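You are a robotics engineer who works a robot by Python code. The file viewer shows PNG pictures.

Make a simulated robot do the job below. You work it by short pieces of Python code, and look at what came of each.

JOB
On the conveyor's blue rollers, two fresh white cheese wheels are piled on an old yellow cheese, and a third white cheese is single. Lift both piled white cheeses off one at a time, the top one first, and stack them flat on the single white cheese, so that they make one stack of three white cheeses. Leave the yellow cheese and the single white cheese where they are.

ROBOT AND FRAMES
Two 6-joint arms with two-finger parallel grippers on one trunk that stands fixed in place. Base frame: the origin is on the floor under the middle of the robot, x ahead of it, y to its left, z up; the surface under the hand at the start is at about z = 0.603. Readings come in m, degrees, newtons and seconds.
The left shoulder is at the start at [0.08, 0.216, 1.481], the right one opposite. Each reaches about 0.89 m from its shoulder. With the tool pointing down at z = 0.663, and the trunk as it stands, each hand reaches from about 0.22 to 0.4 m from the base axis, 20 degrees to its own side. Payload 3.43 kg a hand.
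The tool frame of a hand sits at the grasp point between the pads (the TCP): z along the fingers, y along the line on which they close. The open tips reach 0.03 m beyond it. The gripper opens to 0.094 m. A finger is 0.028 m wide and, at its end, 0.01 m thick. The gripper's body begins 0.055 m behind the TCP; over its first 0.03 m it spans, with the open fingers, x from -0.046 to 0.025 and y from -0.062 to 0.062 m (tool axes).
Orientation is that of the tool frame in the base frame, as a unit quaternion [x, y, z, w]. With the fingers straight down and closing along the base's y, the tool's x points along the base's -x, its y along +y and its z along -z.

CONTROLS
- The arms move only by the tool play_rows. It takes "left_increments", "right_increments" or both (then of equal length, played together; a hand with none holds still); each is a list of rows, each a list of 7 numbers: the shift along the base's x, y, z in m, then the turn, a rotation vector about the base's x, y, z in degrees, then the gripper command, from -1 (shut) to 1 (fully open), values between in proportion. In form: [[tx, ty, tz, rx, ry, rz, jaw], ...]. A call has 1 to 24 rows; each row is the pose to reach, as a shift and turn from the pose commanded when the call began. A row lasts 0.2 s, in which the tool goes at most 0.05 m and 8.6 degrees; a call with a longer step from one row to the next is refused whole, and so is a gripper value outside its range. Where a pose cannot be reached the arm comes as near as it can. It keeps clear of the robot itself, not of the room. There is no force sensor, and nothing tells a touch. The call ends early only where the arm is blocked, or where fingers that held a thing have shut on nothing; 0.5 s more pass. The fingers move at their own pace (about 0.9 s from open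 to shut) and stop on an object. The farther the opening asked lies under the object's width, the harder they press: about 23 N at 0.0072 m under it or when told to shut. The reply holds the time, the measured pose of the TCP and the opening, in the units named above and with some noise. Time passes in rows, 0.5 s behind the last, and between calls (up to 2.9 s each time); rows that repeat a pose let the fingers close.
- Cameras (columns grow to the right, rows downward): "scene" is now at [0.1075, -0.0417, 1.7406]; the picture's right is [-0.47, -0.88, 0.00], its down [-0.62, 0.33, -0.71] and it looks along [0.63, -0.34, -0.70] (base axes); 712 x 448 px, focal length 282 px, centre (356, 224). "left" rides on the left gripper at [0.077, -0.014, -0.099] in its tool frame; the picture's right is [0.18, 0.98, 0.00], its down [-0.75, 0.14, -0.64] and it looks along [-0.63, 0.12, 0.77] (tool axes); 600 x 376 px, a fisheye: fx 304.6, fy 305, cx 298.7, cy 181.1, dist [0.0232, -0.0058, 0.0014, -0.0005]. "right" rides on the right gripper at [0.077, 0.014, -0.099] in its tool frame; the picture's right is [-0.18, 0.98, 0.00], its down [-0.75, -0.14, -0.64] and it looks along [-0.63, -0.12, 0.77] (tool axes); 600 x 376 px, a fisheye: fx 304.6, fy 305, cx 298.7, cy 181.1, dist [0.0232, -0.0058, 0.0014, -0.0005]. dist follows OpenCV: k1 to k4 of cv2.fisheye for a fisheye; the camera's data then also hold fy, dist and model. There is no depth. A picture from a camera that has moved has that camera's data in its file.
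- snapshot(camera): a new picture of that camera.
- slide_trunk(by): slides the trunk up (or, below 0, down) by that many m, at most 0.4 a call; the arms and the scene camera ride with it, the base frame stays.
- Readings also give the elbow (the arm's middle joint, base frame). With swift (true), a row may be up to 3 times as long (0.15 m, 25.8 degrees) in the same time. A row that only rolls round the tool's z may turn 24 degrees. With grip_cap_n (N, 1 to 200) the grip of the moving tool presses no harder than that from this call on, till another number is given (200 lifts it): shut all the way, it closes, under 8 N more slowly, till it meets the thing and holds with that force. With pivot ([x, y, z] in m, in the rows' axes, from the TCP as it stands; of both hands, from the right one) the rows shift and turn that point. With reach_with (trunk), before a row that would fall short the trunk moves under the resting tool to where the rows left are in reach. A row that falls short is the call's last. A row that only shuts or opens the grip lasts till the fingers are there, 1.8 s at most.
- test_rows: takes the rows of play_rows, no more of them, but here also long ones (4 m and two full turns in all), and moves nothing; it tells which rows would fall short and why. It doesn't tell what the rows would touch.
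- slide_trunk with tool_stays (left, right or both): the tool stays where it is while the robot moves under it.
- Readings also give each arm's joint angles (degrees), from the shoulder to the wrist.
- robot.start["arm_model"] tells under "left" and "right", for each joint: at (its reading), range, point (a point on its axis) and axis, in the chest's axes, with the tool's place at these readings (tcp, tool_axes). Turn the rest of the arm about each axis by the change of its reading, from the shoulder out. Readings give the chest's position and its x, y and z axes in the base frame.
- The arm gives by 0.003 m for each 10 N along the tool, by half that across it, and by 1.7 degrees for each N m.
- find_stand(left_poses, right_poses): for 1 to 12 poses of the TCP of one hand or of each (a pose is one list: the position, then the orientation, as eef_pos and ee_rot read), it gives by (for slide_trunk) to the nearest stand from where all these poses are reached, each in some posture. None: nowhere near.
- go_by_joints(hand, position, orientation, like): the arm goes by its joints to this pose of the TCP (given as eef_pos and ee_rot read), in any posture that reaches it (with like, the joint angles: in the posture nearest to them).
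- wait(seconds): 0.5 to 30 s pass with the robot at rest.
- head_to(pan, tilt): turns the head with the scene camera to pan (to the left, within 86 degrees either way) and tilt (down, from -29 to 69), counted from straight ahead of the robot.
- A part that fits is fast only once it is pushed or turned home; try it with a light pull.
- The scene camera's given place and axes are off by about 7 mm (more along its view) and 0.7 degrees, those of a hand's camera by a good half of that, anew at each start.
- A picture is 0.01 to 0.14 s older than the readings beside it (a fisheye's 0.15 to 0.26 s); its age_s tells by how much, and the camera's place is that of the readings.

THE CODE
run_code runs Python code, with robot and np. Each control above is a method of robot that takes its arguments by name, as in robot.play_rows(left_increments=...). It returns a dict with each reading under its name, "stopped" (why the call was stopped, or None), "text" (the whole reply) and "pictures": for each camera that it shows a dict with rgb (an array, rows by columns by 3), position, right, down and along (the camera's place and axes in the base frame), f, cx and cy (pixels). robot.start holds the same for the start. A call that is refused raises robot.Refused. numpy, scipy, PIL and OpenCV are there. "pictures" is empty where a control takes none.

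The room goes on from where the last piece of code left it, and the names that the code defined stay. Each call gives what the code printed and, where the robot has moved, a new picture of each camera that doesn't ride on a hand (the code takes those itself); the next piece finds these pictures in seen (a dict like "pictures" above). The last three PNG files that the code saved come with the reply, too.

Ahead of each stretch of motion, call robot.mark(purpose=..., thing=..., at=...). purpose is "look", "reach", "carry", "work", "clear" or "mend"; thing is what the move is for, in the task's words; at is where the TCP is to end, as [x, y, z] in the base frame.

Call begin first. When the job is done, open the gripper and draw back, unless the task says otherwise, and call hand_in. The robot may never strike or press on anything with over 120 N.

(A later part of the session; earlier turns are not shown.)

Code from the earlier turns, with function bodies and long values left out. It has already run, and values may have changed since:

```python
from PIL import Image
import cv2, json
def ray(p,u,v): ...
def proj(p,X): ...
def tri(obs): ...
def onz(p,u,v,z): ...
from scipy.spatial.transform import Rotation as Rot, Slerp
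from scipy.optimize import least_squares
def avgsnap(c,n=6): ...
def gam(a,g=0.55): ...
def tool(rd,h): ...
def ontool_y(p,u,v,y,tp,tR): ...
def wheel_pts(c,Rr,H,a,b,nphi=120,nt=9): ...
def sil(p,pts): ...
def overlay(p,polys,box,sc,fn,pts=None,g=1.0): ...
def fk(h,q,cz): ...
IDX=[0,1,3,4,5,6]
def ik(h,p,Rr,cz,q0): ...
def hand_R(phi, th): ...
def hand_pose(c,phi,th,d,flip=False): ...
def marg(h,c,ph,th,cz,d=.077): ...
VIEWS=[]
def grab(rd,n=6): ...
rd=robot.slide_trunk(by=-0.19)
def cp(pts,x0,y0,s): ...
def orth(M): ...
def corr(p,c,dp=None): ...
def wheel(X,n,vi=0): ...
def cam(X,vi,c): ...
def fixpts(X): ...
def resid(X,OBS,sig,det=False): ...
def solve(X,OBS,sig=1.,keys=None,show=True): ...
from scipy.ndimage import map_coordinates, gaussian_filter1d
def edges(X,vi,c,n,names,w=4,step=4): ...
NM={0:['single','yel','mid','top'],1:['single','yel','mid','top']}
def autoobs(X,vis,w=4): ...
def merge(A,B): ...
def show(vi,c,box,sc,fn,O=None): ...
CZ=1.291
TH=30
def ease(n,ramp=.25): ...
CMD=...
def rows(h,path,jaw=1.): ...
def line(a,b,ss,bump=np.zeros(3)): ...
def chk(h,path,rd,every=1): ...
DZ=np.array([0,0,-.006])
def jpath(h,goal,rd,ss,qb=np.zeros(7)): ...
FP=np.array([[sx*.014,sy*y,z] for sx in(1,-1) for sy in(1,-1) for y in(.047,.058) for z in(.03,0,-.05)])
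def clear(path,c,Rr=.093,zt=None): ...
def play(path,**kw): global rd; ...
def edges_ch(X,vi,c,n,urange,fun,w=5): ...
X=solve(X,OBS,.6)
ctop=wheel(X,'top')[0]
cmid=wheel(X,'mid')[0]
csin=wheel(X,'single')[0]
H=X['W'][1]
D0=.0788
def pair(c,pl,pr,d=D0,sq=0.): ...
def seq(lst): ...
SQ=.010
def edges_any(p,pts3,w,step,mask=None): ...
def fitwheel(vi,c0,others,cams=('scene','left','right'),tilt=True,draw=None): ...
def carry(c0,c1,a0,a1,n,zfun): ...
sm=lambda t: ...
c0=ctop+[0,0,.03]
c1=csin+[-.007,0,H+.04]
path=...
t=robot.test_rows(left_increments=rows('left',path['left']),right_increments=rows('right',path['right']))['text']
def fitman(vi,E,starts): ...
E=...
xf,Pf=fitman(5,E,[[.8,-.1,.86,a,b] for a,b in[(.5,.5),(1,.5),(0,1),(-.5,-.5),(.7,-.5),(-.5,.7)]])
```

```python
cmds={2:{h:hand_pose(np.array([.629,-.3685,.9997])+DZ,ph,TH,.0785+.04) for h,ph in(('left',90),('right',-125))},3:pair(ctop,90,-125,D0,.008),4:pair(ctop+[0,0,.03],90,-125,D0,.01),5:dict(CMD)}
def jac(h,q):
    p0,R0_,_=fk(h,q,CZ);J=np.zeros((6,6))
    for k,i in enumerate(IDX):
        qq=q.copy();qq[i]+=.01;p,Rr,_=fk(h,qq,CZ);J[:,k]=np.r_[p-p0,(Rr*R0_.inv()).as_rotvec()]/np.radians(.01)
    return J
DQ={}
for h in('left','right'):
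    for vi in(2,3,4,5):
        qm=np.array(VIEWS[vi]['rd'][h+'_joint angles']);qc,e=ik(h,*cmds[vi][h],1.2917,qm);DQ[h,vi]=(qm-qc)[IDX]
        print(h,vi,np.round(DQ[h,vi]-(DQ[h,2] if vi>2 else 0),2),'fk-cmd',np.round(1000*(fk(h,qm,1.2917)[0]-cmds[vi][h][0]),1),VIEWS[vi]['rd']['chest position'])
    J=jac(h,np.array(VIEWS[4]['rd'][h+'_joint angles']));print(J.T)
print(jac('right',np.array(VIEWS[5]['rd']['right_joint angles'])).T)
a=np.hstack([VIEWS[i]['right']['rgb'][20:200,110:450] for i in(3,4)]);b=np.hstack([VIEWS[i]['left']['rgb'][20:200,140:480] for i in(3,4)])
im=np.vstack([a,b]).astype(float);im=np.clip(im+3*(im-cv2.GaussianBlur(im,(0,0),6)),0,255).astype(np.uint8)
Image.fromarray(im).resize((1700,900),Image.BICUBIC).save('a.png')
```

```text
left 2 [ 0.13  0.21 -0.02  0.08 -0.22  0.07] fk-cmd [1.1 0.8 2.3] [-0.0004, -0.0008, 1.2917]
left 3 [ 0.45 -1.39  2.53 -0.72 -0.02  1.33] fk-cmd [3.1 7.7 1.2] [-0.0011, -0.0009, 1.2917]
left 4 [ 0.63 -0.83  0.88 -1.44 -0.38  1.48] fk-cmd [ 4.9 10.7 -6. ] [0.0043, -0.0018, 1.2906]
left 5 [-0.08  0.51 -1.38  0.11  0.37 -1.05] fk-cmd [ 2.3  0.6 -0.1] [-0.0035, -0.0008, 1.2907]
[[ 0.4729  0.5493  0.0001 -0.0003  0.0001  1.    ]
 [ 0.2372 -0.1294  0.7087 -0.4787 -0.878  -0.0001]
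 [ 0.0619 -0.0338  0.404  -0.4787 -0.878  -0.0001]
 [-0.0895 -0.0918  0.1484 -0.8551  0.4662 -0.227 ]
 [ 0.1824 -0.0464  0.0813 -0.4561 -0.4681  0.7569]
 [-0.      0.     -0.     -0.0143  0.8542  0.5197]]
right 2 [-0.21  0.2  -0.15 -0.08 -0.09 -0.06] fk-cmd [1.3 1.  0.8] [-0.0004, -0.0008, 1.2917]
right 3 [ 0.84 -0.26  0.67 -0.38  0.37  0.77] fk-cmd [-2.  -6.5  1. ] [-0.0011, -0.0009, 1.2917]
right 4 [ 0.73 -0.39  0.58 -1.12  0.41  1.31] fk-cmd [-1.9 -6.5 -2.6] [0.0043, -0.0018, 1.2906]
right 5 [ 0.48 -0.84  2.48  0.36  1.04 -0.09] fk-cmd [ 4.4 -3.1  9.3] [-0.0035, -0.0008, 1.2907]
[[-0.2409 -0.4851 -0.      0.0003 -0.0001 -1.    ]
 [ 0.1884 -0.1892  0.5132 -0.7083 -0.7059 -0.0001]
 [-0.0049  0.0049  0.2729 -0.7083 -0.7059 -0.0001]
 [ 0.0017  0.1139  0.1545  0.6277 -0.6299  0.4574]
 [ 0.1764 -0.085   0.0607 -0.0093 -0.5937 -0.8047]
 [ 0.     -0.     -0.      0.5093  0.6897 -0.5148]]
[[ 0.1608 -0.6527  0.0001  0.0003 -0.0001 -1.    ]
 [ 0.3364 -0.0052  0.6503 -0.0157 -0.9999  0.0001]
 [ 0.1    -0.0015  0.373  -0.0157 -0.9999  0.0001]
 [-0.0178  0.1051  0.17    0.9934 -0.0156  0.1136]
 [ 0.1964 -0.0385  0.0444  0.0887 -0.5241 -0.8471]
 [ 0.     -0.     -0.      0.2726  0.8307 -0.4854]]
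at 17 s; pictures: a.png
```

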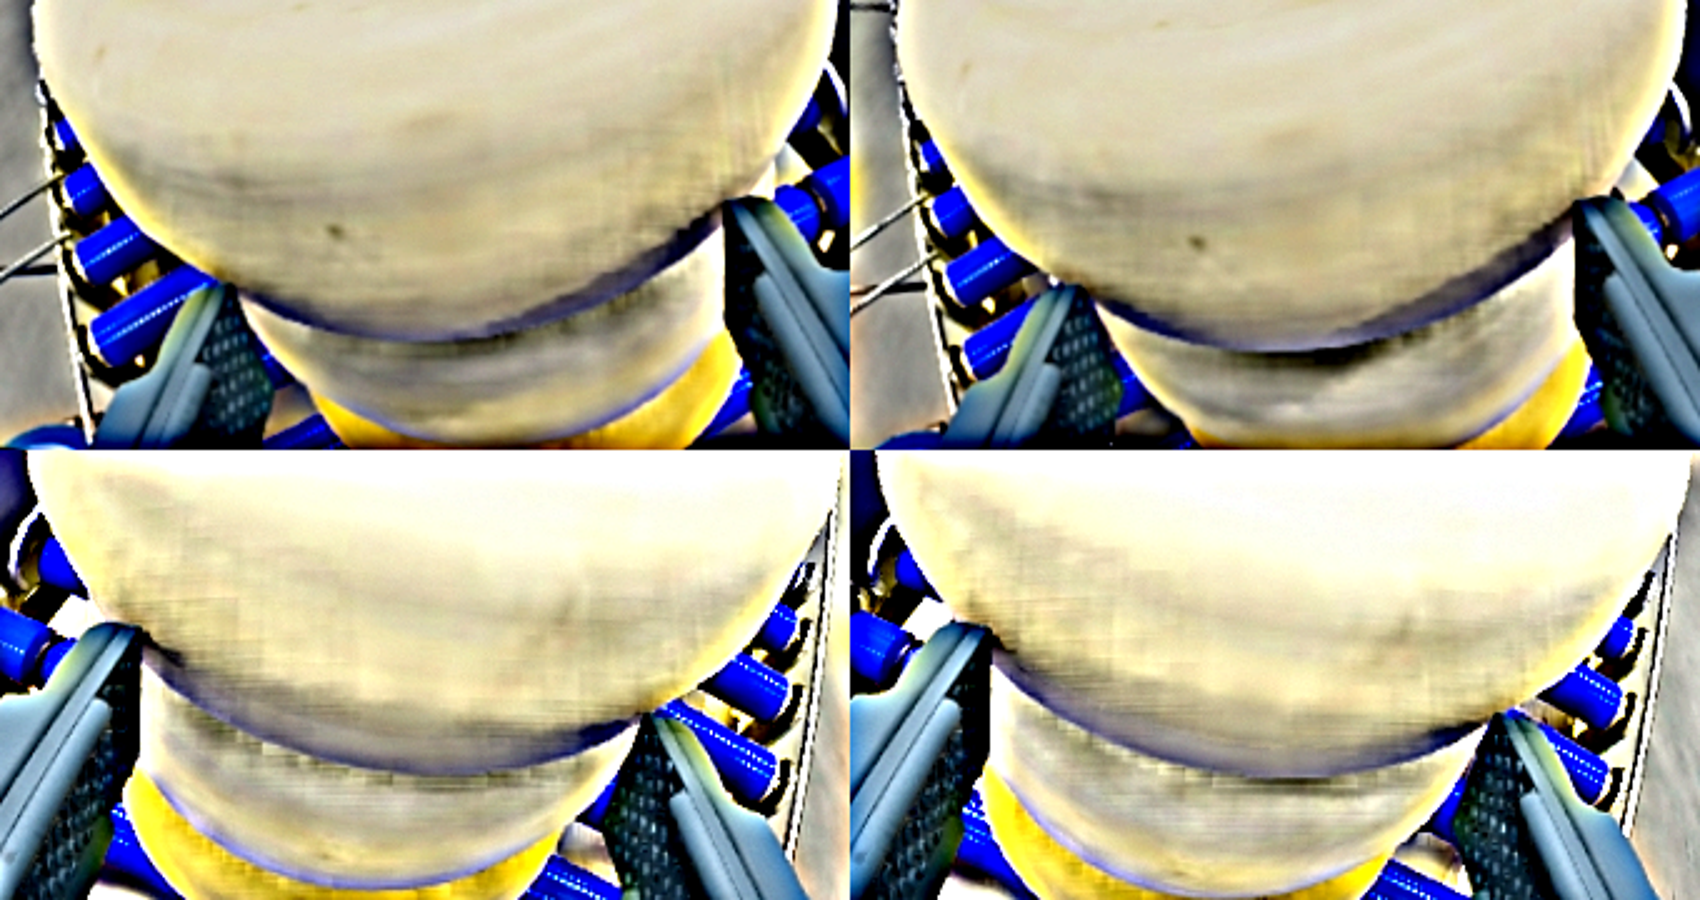

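```python
def sdf(P,c,n,Rr=.0925,Hh=.085,rc=.014,bul=.004):
    d=P-c;z=d@n;r=np.linalg.norm(d-np.outer(z,n),axis=1)
    qx=r-(Rr-bul*np.minimum(1,(z/(Hh/2-rc))**2)-rc);qz=np.abs(z)-(Hh/2-rc)
    return np.hypot(np.maximum(qx,0),np.maximum(qz,0))+np.minimum(np.maximum(qx,qz),0)-rc
def handpts(op=.094):
    f=[[x,sy*(op/2+k*(.010 if z>.005 else .015)),z] for x in(-.014,0,.014) for sy in(1,-1) for k in(0,1) for z in np.linspace(-.055,.03,18)]
    b=[[x,y,z] for x in np.linspace(-.046,.025,6) for y in np.linspace(-.062,.062,9) for z in(-.055,-.085,-.115)]
    w=[[.047*np.cos(a),.047*np.sin(a),z] for a in np.arange(0,6.28,.5) for z in(-.14,-.17,-.205,-.24)]
    cm=[[.077+x,y,-.099+z] for x in(-.015,.03) for y in(-.03,.03) for z in(-.03,.015)]
    return np.array(f),np.array(b+w+cm)
UP=np.array([0,0,1.])
def clr(path,obs,op=.094):
    f,b=handpts(op)
    for i,(p,R_) in enumerate(path):
        F=p+R_.apply(f);B=p+R_.apply(b)
        print(i,{k:(round(1000*sdf(F,*o).min()),round(1000*sdf(B,*o).min())) for k,o in obs.items()},'zmin %.3f'%min(F[:,2].min(),B[:,2].min()))
def pinch(C,n,beta,dist):
    s=UP-n[2]*n;s/=np.linalg.norm(s);f=np.cross(n,s)
    if f[0]>0:f=-f
    b=np.radians(beta);a=f*np.cos(b)+s*np.sin(b);t=-f*np.sin(b)+s*np.cos(b)
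    return C+a*dist,Rot.from_matrix(np.stack([t,np.cross(-a,t),-a],1))
Cf=xf[:3].copy();nf=Rot.from_rotvec([*xf[3:],0]).apply(UP);csin=np.array([.7662,.0527,.8215])
obs={'fall':(Cf,nf),'single':(csin,UP),'mid':(cmid,UP)}
for beta in(25,30,35):
    pp=[pinch(Cf,nf,beta,d) for d in(.16,.1,.042)];print('beta',beta);clr(pp,obs);chk('right',pp,rd)
goal=pinch(Cf,nf,30,.16)
ss=ease(16,.3)
base=jpath('right',goal,rd,np.r_[0,0,ss])
zs=np.r_[.012,.028,.035*(1-sm((ss-.35)/.65))]
path={'right':[(p+[0,0,z],R_) for (p,R_),z in zip(base,zs)]}
clr([tool(rd,'right')]+path['right'],obs);chk('right',path['right'],rd)
print(robot.test_rows(right_increments=rows('right',path['right']))['text'])
```

```text
beta 25
0 {'fall': (45, 123), 'single': (55, 113), 'mid': (122, 93)} zmin 0.835
1 {'fall': (4, 63), 'single': (24, 64), 'mid': (130, 93)} zmin 0.819
2 {'fall': (4, 5), 'single': (15, 25), 'mid': (152, 101)} zmin 0.804
right 0 [ 0.665 -0.108  0.895] [-14.   7.  92. -23. -26. 148.] e0 step 0.100 69.9 elb [ 0.16 -0.2   0.94] wr [ 0.47 -0.12  0.95]
right 1 [ 0.723 -0.105  0.88 ] [-12.  16.  77. -26. -20. 152.] e0 step 0.060 0.0 elb [ 0.21 -0.19  0.95] wr [ 0.53 -0.12  0.93]
right 2 [ 0.779 -0.101  0.865] [-11.  27.  57. -39. -12. 165.] e0 step 0.058 0.0 elb [ 0.27 -0.18  0.99] wr [ 0.58 -0.11  0.92]
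beta 30
0 {'fall': (45, 123), 'single': (46, 104), 'mid': (138, 111)} zmin 0.841
1 {'fall': (4, 63), 'single': (19, 54), 'mid': (143, 109)} zmin 0.823
2 {'fall': (4, 5), 'single': (13, 18), 'mid': (158, 112)} zmin 0.805
right 0 [ 0.667 -0.097  0.903] [-17.   9.  93. -31. -34. 156.] e0 step 0.089 71.3 elb [ 0.17 -0.19  0.94] wr [ 0.47 -0.09  0.97]
right 1 [ 0.724 -0.098  0.885] [-15.  17.  77. -34. -28. 160.] e0 step 0.060 0.0 elb [ 0.22 -0.18  0.96] wr [ 0.53 -0.09  0.95]
right 2 [ 0.78  -0.098  0.867] [-13.  28.  58. -44. -19. 171.] e0 step 0.058 0.0 elb [ 0.28 -0.17  0.99] wr [ 0.58 -0.1   0.93]
beta 35
0 {'fall': (45, 123), 'single': (38, 95), 'mid': (153, 127)} zmin 0.847
1 {'fall': (4, 63), 'single': (14, 46), 'mid': (155, 125)} zmin 0.826
2 {'fall': (4, 5), 'single': (9, 11), 'mid': (165, 125)} zmin 0.806
right 0 [ 0.67  -0.085  0.91 ] [-20.  11.  92. -37. -42. 161.] e0 step 0.077 73.1 elb [ 0.18 -0.18  0.94] wr [ 0.48 -0.07  0.98]
right 1 [ 0.726 -0.09   0.889] [-17.  20.  77. -39. -35. 164.] e0 step 0.060 0.0 elb [ 0.23 -0.17  0.96] wr [ 0.53 -0.07  0.96]
right 2 [ 0.78  -0.095  0.869] [-15.  29.  58. -46. -27. 172.] e1 step 0.058 0.0 elb [ 0.28 -0.16  0.99] wr [ 0.59 -0.08  0.94]
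0 {'fall': (0, 35), 'single': (69, 128), 'mid': (190, 74)} zmin 0.926
1 {'fall': (4, 35), 'single': (71, 129), 'mid': (194, 82)} zmin 0.931
2 {'fall': (16, 49), 'single': (86, 140), 'mid': (197, 95)} zmin 0.947
3 {'fall': (19, 53), 'single': (90, 144), 'mid': (199, 101)} zmin 0.950
4 {'fall': (9, 48), 'single': (80, 139), 'mid': (198, 99)} zmin 0.940
5 {'fall': (-5, 40), 'single': (65, 132), 'mid': (194, 98)} zmin 0.923
6 {'fall': (-23, 32), 'single': (46, 124), 'mid': (188, 97)} zmin 0.901
7 {'fall': (-36, 29), 'single': (30, 114), 'mid': (180, 98)} zmin 0.876
8 {'fall': (-39, 30), 'single': (17, 102), 'mid': (170, 103)} zmin 0.855
9 {'fall': (-41, 34), 'single': (11, 91), 'mid': (159, 103)} zmin 0.839
10 {'fall': (-39, 39), 'single': (13, 82), 'mid': (149, 98)} zmin 0.825
11 {'fall': (-34, 46), 'single': (18, 78), 'mid': (140, 96)} zmin 0.815
12 {'fall': (-26, 57), 'single': (24, 78), 'mid': (134, 96)} zmin 0.810
13 {'fall': (-12, 72), 'single': (30, 82), 'mid': (130, 99)} zmin 0.811
14 {'fall': (5, 90), 'single': (36, 87), 'mid': (131, 102)} zmin 0.817
15 {'fall': (21, 104), 'single': (40, 94), 'mid': (133, 104)} zmin 0.825
16 {'fall': (34, 114), 'single': (44, 99), 'mid': (135, 107)} zmin 0.833
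17 {'fall': (42, 121), 'single': (46, 102), 'mid': (137, 110)} zmin 0.839
18 {'fall': (45, 123), 'single': (46, 104), 'mid': (138, 111)} zmin 0.841
right 0 [ 0.729 -0.051  0.958] [  1.  44.  53.  58. -80. 104.] e0 step 0.012 0.0 elb [ 0.36 -0.22  1.06] wr [ 0.68 -0.22  1.06]
right 1 [ 0.729 -0.051  0.974] [  1.  44.  55.  57. -82. 106.] e0 step 0.016 0.0 elb [ 0.36 -0.22  1.06] wr [ 0.68 -0.22  1.08]
right 2 [ 0.729 -0.051  0.978] [  0.  44.  57.  57. -82. 108.] e0 step 0.004 0.9 elb [ 0.36 -0.22  1.06] wr [ 0.68 -0.22  1.08]
right 3 [ 0.729 -0.051  0.968] [ -0.  43.  58.  54. -81. 109.] e0 step 0.010 2.6 elb [ 0.36 -0.21  1.05] wr [ 0.68 -0.21  1.08]
right 4 [ 0.729 -0.052  0.953] [ -1.  42.  60.  50. -79. 111.] e0 step 0.015 4.2 elb [ 0.35 -0.21  1.04] wr [ 0.67 -0.21  1.07]
right 5 [ 0.728 -0.054  0.933] [ -2.  39.  63.  44. -77. 114.] e0 step 0.019 5.7 elb [ 0.34 -0.21  1.03] wr [ 0.66 -0.19  1.06]
right 6 [ 0.726 -0.059  0.913] [ -3.  36.  66.  36. -74. 118.] e0 step 0.021 7.1 elb [ 0.33 -0.2   1.02] wr [ 0.64 -0.18  1.06]
right 7 [ 0.724 -0.066  0.896] [ -5.  33.  70.  28. -70. 122.] e0 step 0.018 7.4 elb [ 0.31 -0.19  1.01] wr [ 0.63 -0.17  1.05]
right 8 [ 0.721 -0.074  0.885] [ -7.  30.  74.  21. -67. 126.] e0 step 0.014 7.3 elb [ 0.29 -0.19  1.  ] wr [ 0.61 -0.15  1.04]
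right 9 [ 0.717 -0.082  0.875] [ -8.  27.  77.  13. -62. 130.] e0 step 0.013 7.1 elb [ 0.28 -0.19  0.98] wr [ 0.59 -0.14  1.02]
right 10 [ 0.712 -0.089  0.87 ] [-10.  23.  80.   5. -57. 134.] e0 step 0.010 7.0 elb [ 0.26 -0.18  0.97] wr [ 0.57 -0.13  1.01]
right 11 [ 0.706 -0.095  0.868] [-11.  20.  83.  -2. -52. 138.] e0 step 0.009 6.9 elb [ 0.24 -0.18  0.96] wr [ 0.55 -0.12  1.  ]
right 12 [ 0.698 -0.099  0.871] [-13.  17.  85. -10. -47. 143.] e0 step 0.009 6.8 elb [ 0.22 -0.18  0.95] wr [ 0.53 -0.11  0.99]
right 13 [ 0.689 -0.1    0.878] [-15.  14.  88. -18. -42. 147.] e0 step 0.012 6.3 elb [ 0.2  -0.18  0.95] wr [ 0.51 -0.1   0.98]
right 14 [ 0.68  -0.1    0.887] [-16.  11.  90. -24. -38. 151.] e0 step 0.012 4.9 elb [ 0.19 -0.19  0.94] wr [ 0.49 -0.1   0.97]
right 15 [ 0.673 -0.098  0.895] [-17.  10.  92. -28. -36. 154.] e0 step 0.011 3.5 elb [ 0.18 -0.19  0.94] wr [ 0.48 -0.1   0.97]
right 16 [ 0.669 -0.097  0.901] [-17.   9.  93. -31. -35. 156.] e0 step 0.007 2.1 elb [ 0.17 -0.19  0.94] wr [ 0.47 -0.09  0.97]
right 17 [ 0.667 -0.097  0.903] [-17.   9.  93. -31. -34. 156.] e0 step 0.003 0.7 elb [ 0.17 -0.19  0.94] wr [ 0.47 -0.09  0.97]
every row is in reach
at 17 s; pictures: scene
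```

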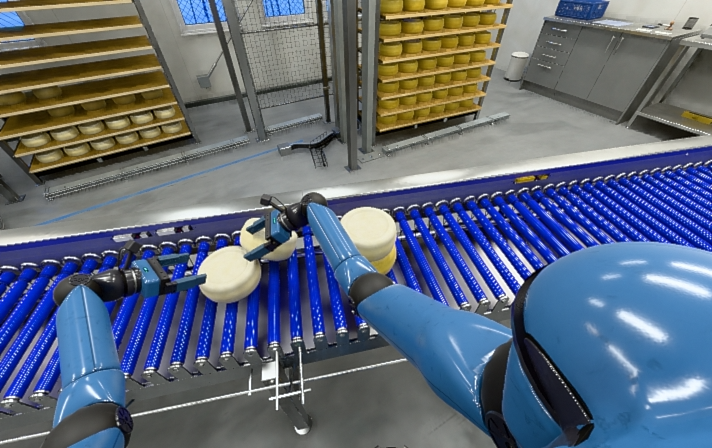

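```python
DT=.08
for beta in(25,30):
    for d in(.16,.042):
        q,e=ik('right',*pinch(Cf,nf,beta,d),1.291-DT,[-13,20,0,70,-30,-30,150]);print(beta,d,np.round(q),e)
goal=pinch(Cf,nf,28,.16);goal=(goal[0]+[0,0,DT],goal[1])
ss=ease(14,.3);sl=Slerp([0,1],Rot.concatenate([CMD['right'][1],goal[1]]));p0=CMD['right'][0]
pr=[(p0+[0,0,.012],sl(0)),(p0+[0,0,.026],sl(0))]+[(np.r_[(p0+(goal[0]-p0)*min(1,s)**.7)[:2],goal[0][2]],sl(min(s,1))) for s in ss]
gl=(np.array([.70,.25,.92+DT]),hand_R(115,0)[0])
pl=line(CMD['left'],gl,ease(16,.3))
path={'left':pl,'right':pr}
clr(pr,obs);clr([(goal[0]-[0,0,z],goal[1]) for z in(.02,.04,.06,.08)],obs);clr(pl[::5]+[(gl[0]-[0,0,DT],gl[1])],obs)
for h in path: chk(h,path[h],rd,3)
print(robot.test_rows(left_increments=rows('left',pl),right_increments=rows('right',pr))['text'])
```

```text
25 0.16 [-14.   9.   0. 104. -16. -39. 140.] 2.9878203557482697e-13
25 0.042 [-11.  26.   0.  74. -18. -26. 143.] 4.948394919224771e-12
30 0.16 [-17.  11.   0. 104. -24. -46. 146.] 2.9468213710317785e-12
30 0.042 [-13.  27.   0.  74. -26. -32. 151.] 2.1479659622009988e-13
0 {'fall': (4, 35), 'single': (71, 129), 'mid': (194, 82)} zmin 0.931
1 {'fall': (15, 47), 'single': (84, 139), 'mid': (196, 94)} zmin 0.945
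2 {'fall': (21, 56), 'single': (93, 147), 'mid': (196, 99)} zmin 0.952
3 {'fall': (22, 62), 'single': (94, 151), 'mid': (191, 100)} zmin 0.950
4 {'fall': (24, 70), 'single': (93, 157), 'mid': (184, 102)} zmin 0.947
5 {'fall': (30, 81), 'single': (92, 162), 'mid': (176, 104)} zmin 0.942
6 {'fall': (37, 94), 'single': (90, 165), 'mid': (168, 110)} zmin 0.937
7 {'fall': (45, 106), 'single': (88, 166), 'mid': (162, 113)} zmin 0.933
8 {'fall': (53, 117), 'single': (87, 166), 'mid': (158, 115)} zmin 0.929
9 {'fall': (62, 127), 'single': (87, 165), 'mid': (155, 118)} zmin 0.925
10 {'fall': (71, 135), 'single': (87, 162), 'mid': (155, 121)} zmin 0.923
11 {'fall': (68, 142), 'single': (89, 158), 'mid': (155, 123)} zmin 0.920
12 {'fall': (66, 146), 'single': (90, 154), 'mid': (156, 124)} zmin 0.919
13 {'fall': (65, 146), 'single': (90, 150), 'mid': (156, 126)} zmin 0.919
14 {'fall': (64, 146), 'single': (91, 148), 'mid': (156, 127)} zmin 0.919
15 {'fall': (63, 145), 'single': (91, 147), 'mid': (156, 127)} zmin 0.919
0 {'fall': (56, 140), 'single': (76, 134), 'mid': (147, 117)} zmin 0.899
1 {'fall': (50, 134), 'single': (63, 123), 'mid': (140, 110)} zmin 0.879
2 {'fall': (47, 128), 'single': (54, 114), 'mid': (134, 106)} zmin 0.859
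3 {'fall': (45, 123), 'single': (50, 107), 'mid': (132, 104)} zmin 0.839
0 {'fall': (151, 233), 'single': (57, 111), 'mid': (373, 437)} zmin 0.920
1 {'fall': (193, 274), 'single': (86, 140), 'mid': (406, 477)} zmin 0.939
2 {'fall': (242, 319), 'single': (132, 180), 'mid': (457, 531)} zmin 0.948
3 {'fall': (268, 340), 'single': (157, 200), 'mid': (481, 553)} zmin 0.953
4 {'fall': (248, 331), 'single': (104, 175), 'mid': (475, 549)} zmin 0.873
left 0 [0.724 0.141 0.947] [  9.  43.  54.  59. -85. 101.] e0 step 0.001 0.3 elb [0.35 0.26 1.05] wr [0.67 0.31 1.05]
left 3 [0.721 0.156 0.954] [ 11.  42.  55.  64. -85.  99.] e0 step 0.008 2.0 elb [0.34 0.27 1.04] wr [0.66 0.33 1.04]
left 6 [0.714 0.185 0.968] [ 15.  40.  55.  72. -85.  97.] e0 step 0.011 2.7 elb [0.33 0.28 1.04] wr [0.64 0.37 1.03]
left 9 [0.708 0.215 0.983] [ 19.  39.  54.  80. -86.  94.] e0 step 0.011 2.7 elb [0.33 0.3  1.03] wr [0.63 0.4  1.02]
left 12 [0.702 0.241 0.996] [ 21.  39.  52.  87. -87.  91.] e0 step 0.008 2.0 elb [0.32 0.31 1.03] wr [0.62 0.43 1.  ]
left 15 [0.7  0.25 1.  ] [ 22.  39.  51.  90. -87.  91.] e0 step 0.001 0.3 elb [0.32 0.31 1.03] wr [0.61 0.44 1.  ]
right 0 [ 0.729 -0.051  0.958] [  1.  44.  53.  58. -80. 104.] e0 step 0.012 0.0 elb [ 0.36 -0.22  1.06] wr [ 0.68 -0.22  1.06]
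right 3 [ 0.722 -0.057  0.98 ] [  1.  41.  64.  55. -82. 110.] e0 step 0.006 2.6 elb [ 0.35 -0.22  1.04] wr [ 0.66 -0.22  1.09]
right 6 [ 0.702 -0.073  0.98 ] [ -1.  29.  86.  41. -75. 116.] e0 step 0.009 7.2 elb [ 0.29 -0.21  0.99] wr [ 0.59 -0.21  1.09]
right 9 [ 0.685 -0.086  0.98 ] [ -6.  19. 100.  20. -62. 122.] e0 step 0.007 7.2 elb [ 0.23 -0.2   0.96] wr [ 0.53 -0.17  1.08]
right 12 [ 0.671 -0.098  0.98 ] [-13.  12. 105.  -7. -48. 135.] e0 step 0.005 6.0 elb [ 0.19 -0.19  0.94] wr [ 0.48 -0.12  1.05]
right 15 [ 0.666 -0.102  0.98 ] [-16.  10. 104. -21. -44. 144.] e0 step 0.001 0.8 elb [ 0.18 -0.19  0.94] wr [ 0.47 -0.1   1.04]
every row is in reach
at 17 s; pictures: scene
```

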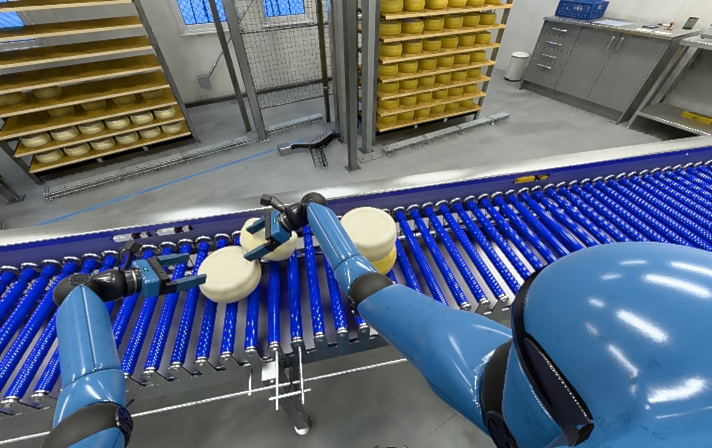

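```python
robot.mark(purpose='mend',thing='fallen top white cheese',at=[float(x) for x in pinch(Cf,nf,28,.042)[0]])
play(path)
v=grab(rd);vi=len(VIEWS)-1;print(vi)
def showW(vi,Ws,specs,pts=None):
    for c,box,sc,fn in specs:
        p=cam(X,vi,c);overlay(p,[sil(p,w)[0] for w in Ws if (w.mean(0)-p['position'])@p['along']>.02],box,sc,fn,None if pts is None else proj(p,pts))
def WP(c,n=UP):
    ax=np.cross(UP,n);s=np.linalg.norm(ax)
    return Rot.from_rotvec(ax/max(s,1e-9)*np.arctan2(s,n[2])).apply(wheel_pts([0,0,0],*X['W']))+c
STD=[('scene',(150,130,450,320),5,'a.png'),('left',(0,0,600,376),2,'l.png'),('right',(0,0,600,376),2,'r.png')]
showW(vi,[Pf,WP(csin),WP(cmid)],STD)
```

```text
time_s: 20.9
left_eef_pos: [0.7005, 0.2498, 0.9988]
left_ee_rot: [0.595, -0.38, 0.596, 0.381]
left_opening: 0.094
left_joint angles: [22.4, 39.7, 0.0, 50.5, 90.1, -87.6, 90.2]
left_elbow: [0.3191, 0.3153, 1.036]
right_eef_pos: [0.6657, -0.1016, 0.9787]
right_ee_rot: [0.704, 0.382, 0.532, 0.274]
right_opening: 0.094
right_joint angles: [-15.7, 10.0, 0.0, 104.2, -20.4, -43.1, 143.7]
right_elbow: [0.1764, -0.1871, 0.9397]
left joints allow a turn about the tool's z of: [260.0, -80.0]
right joints allow a turn about the tool's z of: [20.0, -310.0]
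trunk travel left (down, up): [-0.622, 0.218]
chest position: [-0.0005, -0.0, 1.291]
chest axes: [[1.0, 0.0, -0.0001], [0.0, 1.0, 0.0], [0.0001, 0.0, 1.0]]
head pan, tilt: [-28.3, 44.6]
left err mm [ 0.5 -0.2 -1.2] deg [-0.11 -0.02 -0.15]
right err mm [-0.6 -0.1 -1.2] deg [ 0.1  -0.15  0.26]
6
at 21 s; pictures: scene, a.png, l.png, r.png
```

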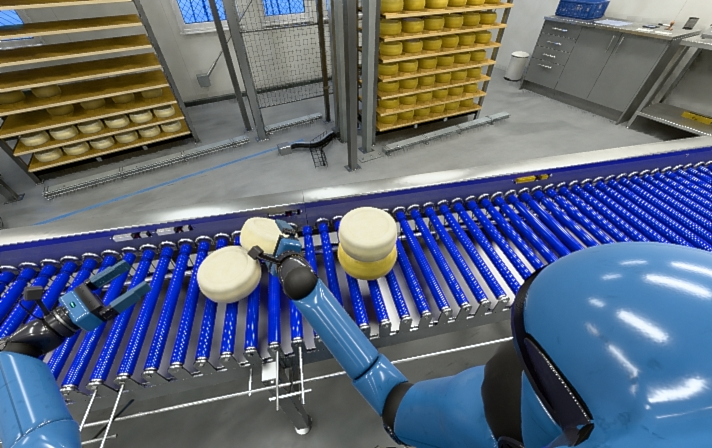

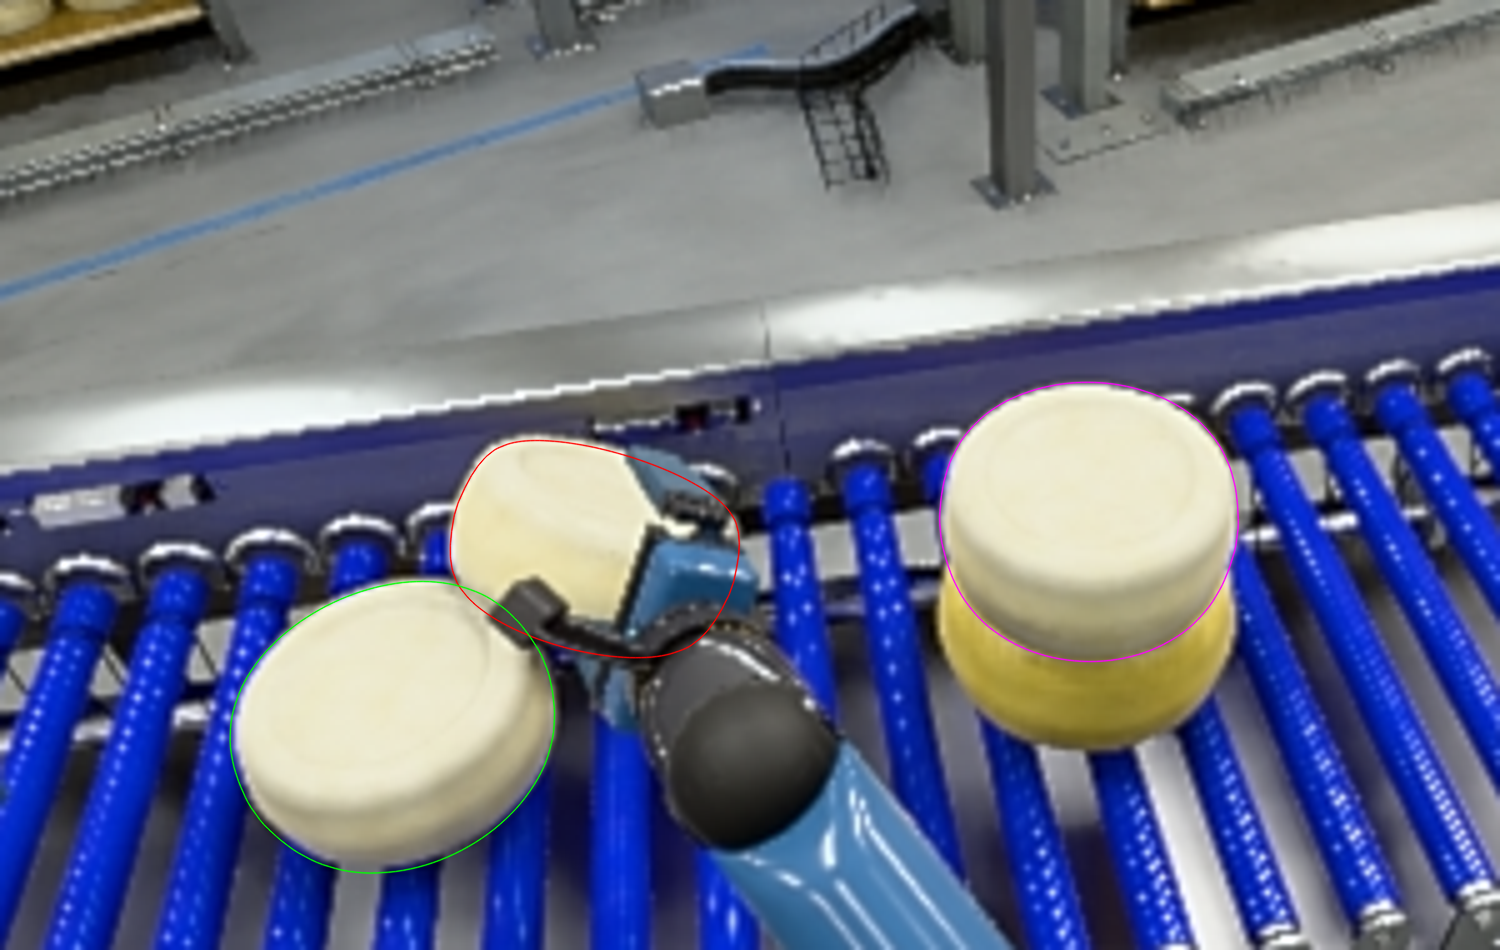

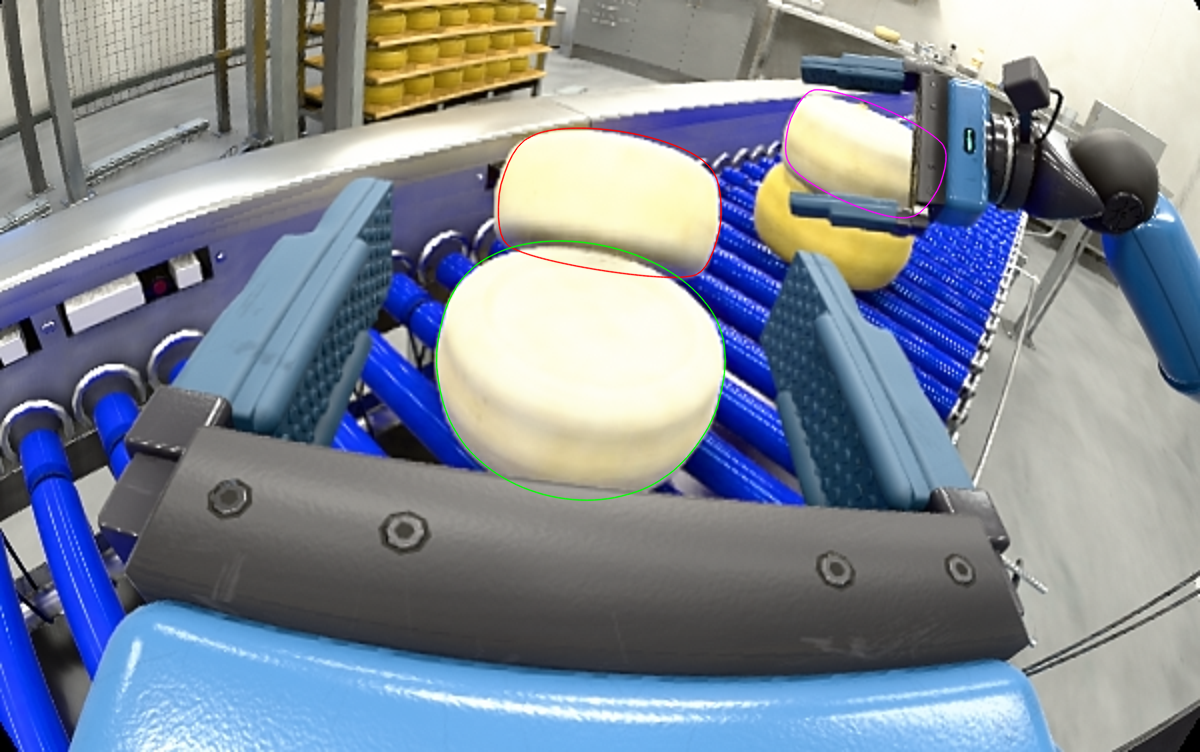

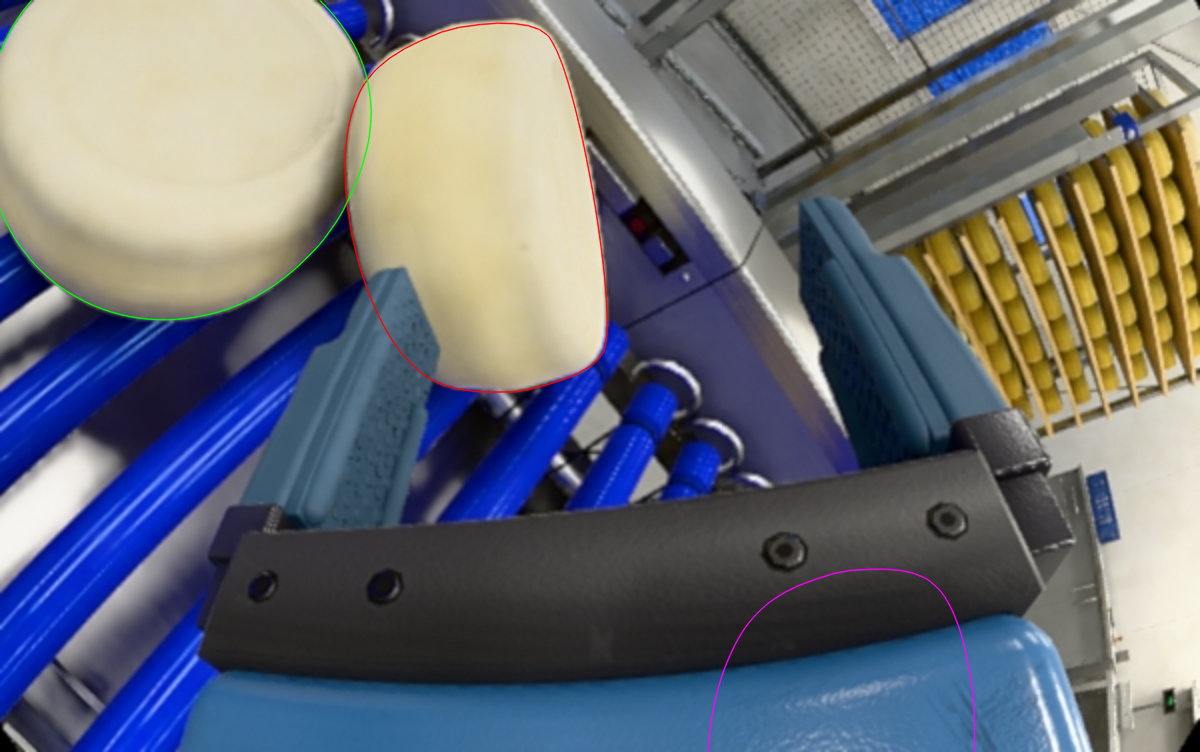

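```python
rd=robot.slide_trunk(by=-DT);print(rd['text'])
for h in CMD: CMD[h]=(CMD[h][0]-[0,0,DT],CMD[h][1]);print(h,(tool(rd,h)[0]-CMD[h][0])*1000)
v=grab(rd);vi=len(VIEWS)-1;print(vi)
showW(vi,[Pf,WP(csin),WP(cmid)],STD[:1]+[('left',(180,0,600,240),3,'l.png'),('right',(150,0,450,230),4,'r.png')])
```

```text
time_s: 22.4
left_eef_pos: [0.6999, 0.2495, 0.9195]
left_ee_rot: [0.596, -0.379, 0.597, 0.381]
left_opening: 0.094
left_joint angles: [22.4, 39.6, 0.0, 50.8, 90.1, -87.5, 90.5]
left_elbow: [0.3171, 0.3136, 0.9564]
right_eef_pos: [0.6671, -0.1014, 0.9007]
right_ee_rot: [0.704, 0.382, 0.532, 0.274]
right_opening: 0.094
right_joint angles: [-15.7, 10.2, 0.0, 104.1, -20.5, -43.2, 143.8]
right_elbow: [0.1785, -0.1877, 0.8597]
trunk travel left (down, up): [-0.542, 0.298]
chest position: [-0.0002, -0.0005, 1.2111]
chest axes: [[1.0, 0.0, 0.0], [0.0, 1.0, 0.0], [0.0, 0.0, 1.0]]
head pan, tilt: [-28.3, 44.6]
left [-0.1 -0.5 -0.5]
right [0.8405 0.1326 0.8497]
7
at 22 s; pictures: scene, a.png, l.png, r.png
```

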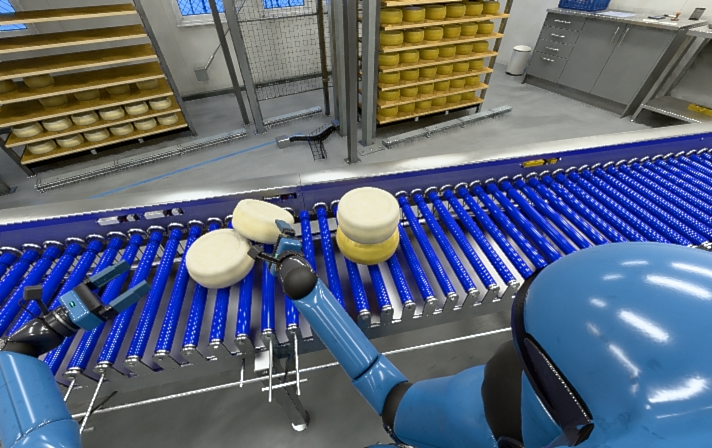

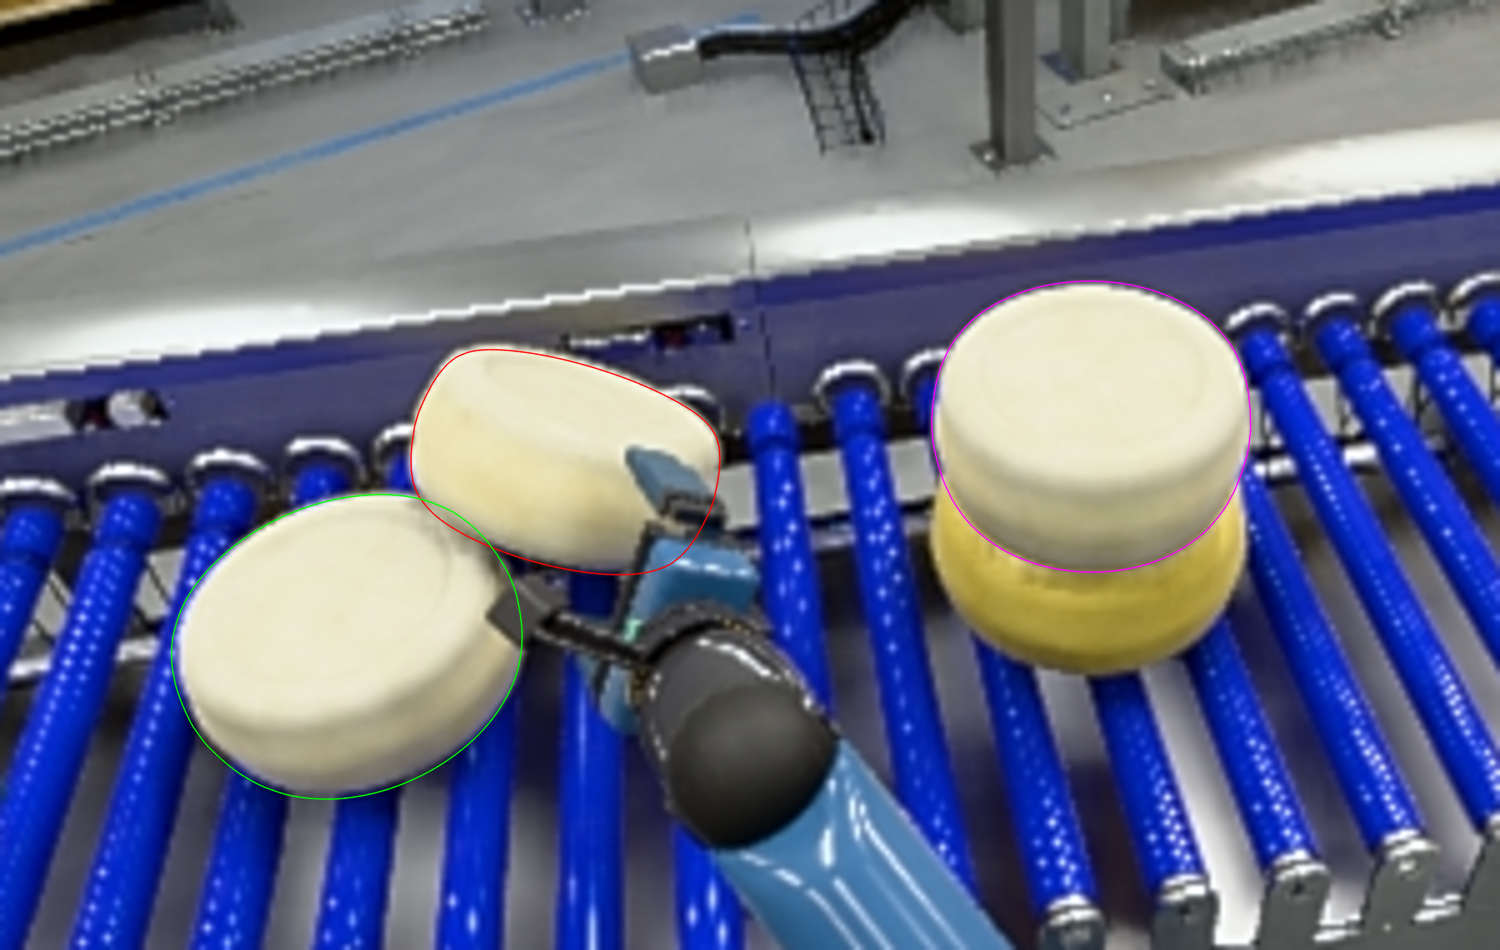

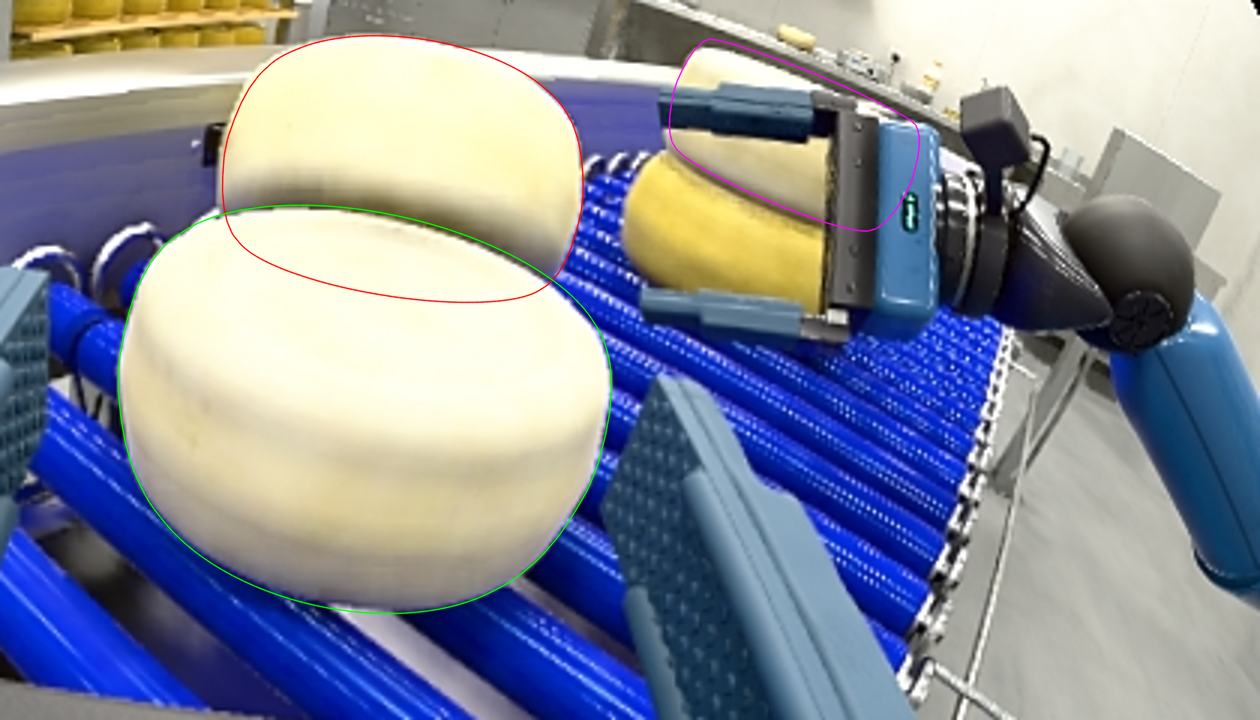

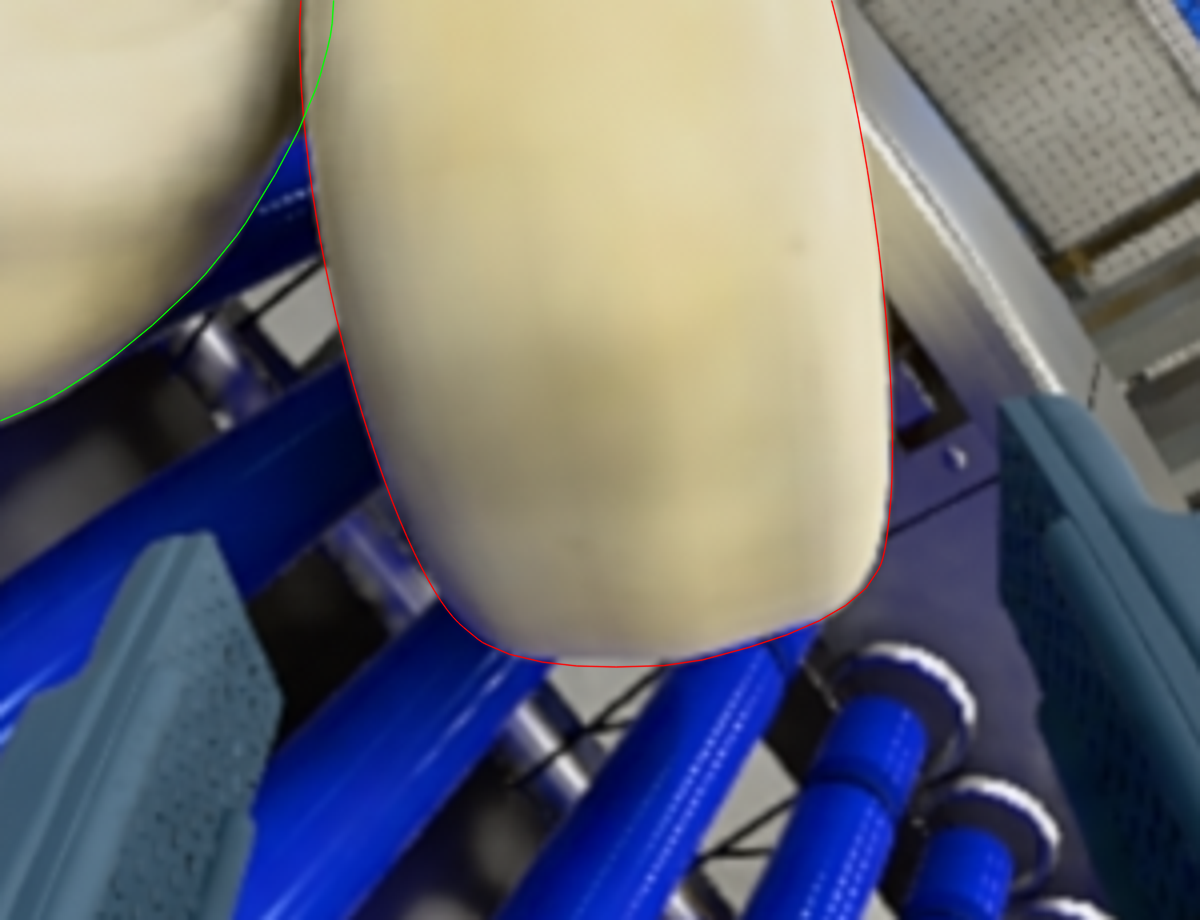

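```python
def prof(Rr,Hh,rc,bul):
    zc=Hh/2-rc;z=np.linspace(0,zc,6)[:-1];r=Rr-bul*(z/zc)**2
    t=np.linspace(np.arctan(2*bul/zc),np.pi/2,8)
    return np.r_[r,Rr-bul-rc+rc*np.cos(t)],np.r_[z,zc+rc*np.sin(t)]
def wp2(c,rv,sh,nphi=90):
    r,z=prof(*sh);r=np.r_[r,r];z=np.r_[z,-z];ph=np.linspace(0,2*np.pi,nphi,endpoint=False)
    P_=np.stack([np.outer(r,np.cos(ph)).ravel(),np.outer(r,np.sin(ph)).ravel(),np.repeat(z,nphi)],1)
    return Rot.from_rotvec([rv[0],rv[1],0]).apply(P_)+c
SH=np.array([.092,.085,.014,.004])
def masks(vi,c,others):
    p=cam(X,vi,c);eqs=[sil(p,w)[1] for w in others if (w.mean(0)-p['position'])@p['along']>.02]
    for h in('left','right'):
        tp,tR=tool(VIEWS[vi]['rd'],h);f,b=handpts(VIEWS[vi]['rd'][h+'_opening'])
        for part in [f[f[:,1]>0],f[f[:,1]<0]]+([b] if c!=h else [b[:162]]):
            w=tp+tR.apply(part)
            if c==h or ((w-p['position'])@p['along']).min()>0: eqs.append(sil(p,w)[1])
    return lambda q:all((e[:,:2]@q+e[:,2]).max()>3 for e in eqs)
def fit2(vcs,x,others,shape=False,tilt=.2,draw=None,ws=(6,3)):
    x=np.r_[x,SH]
    for w in ws:
        E={(vi,c):edges_any(cam(X,vi,c),wp2(x[:3],x[3:5],x[5:]),w if c!='scene' else max(2,w/2),2 if c=='scene' else 4,masks(vi,c,others)) for vi,c in vcs}
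        def f(x):
            P_=wp2(x[:3],x[3:5],x[5:]);r=[]
            for (vi,c),e in E.items():
                if len(e): eq=sil(cam(X,vi,c),P_)[1];r.append((e@eq[:,:2].T+eq[:,2]).max(1)/(.7 if c=='scene' else 1.))
            return np.concatenate(r+[x[3:5]/tilt,(x[5:]-SH)/(.003 if shape else 1e-6)])
        s=least_squares(f,x,x_scale=.003,loss='soft_l1');x=s.x
    print('centre',x[:3],'tilt',np.degrees(x[3:5]),'shape',x[5:],'med',np.median(abs(s.fun)).round(2),{k:len(e) for k,e in E.items()})
    for vi,c,box,sc,fn in draw or []:
        p=cam(X,vi,c);overlay(p,[sil(p,wp2(x[:3],x[3:5],x[5:]))[0]]+[sil(p,w)[0] for w in others if (w.mean(0)-p['position'])@p['along']>.02],box,sc,fn,E.get((vi,c)))
    return x
ALL=lambda *vs:[(i,c) for i in vs for c in('scene','left','right')]
xa=fit2(ALL(6,7),xf,[WP(csin)],True,draw=[(6,'right',(150,0,350,220),5,'a.png'),(7,'right',(150,0,450,230),4,'r.png')])
xs=fit2(ALL(6,7)+[(5,'left'),(5,'right')],np.r_[csin,0,0],[Pf],True,tilt=.05)
SH=(xa[5:]+xs[5:])/2
xb=fit2([(6,'right'),(7,'right')],xa[:5],[WP(csin)])
xm=fit2([(6,'scene'),(7,'scene'),(2,'left'),(2,'right'),(6,'left')],np.r_[cmid,0,0],[],tilt=.001,ws=(3,2))
```

```text
centre [ 0.8218 -0.0987  0.8536] tilt [34.7832 14.618 ] shape [0.0936 0.088  0.0183 0.0039] med 0.29 {(6, 'scene'): 26, (6, 'left'): 44, (6, 'right'): 89, (7, 'scene'): 46, (7, 'left'): 43, (7, 'right'): 49}
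centre [0.7667 0.0519 0.82  ] tilt [ 0.6192 -1.2613] shape [0.0934 0.0839 0.0172 0.0047] med 0.69 {(6, 'scene'): 48, (6, 'left'): 48, (6, 'right'): 25, (7, 'scene'): 50, (7, 'left'): 48, (7, 'right'): 0, (5, 'left'): 99, (5, 'right'): 103}
centre [ 0.8204 -0.0984  0.8552] tilt [34.709  14.5314] shape [0.0935 0.086  0.0177 0.0043] med 0.24 {(6, 'right'): 89, (7, 'right'): 49}
centre [ 0.6289 -0.3691  0.9126] tilt [ 0.0006 -0.0089] shape [0.0935 0.086  0.0177 0.0043] med 0.5 {(6, 'scene'): 52, (7, 'scene'): 59, (2, 'left'): 32, (2, 'right'): 21, (6, 'left'): 9}
at 22 s; pictures: a.png, r.png
```

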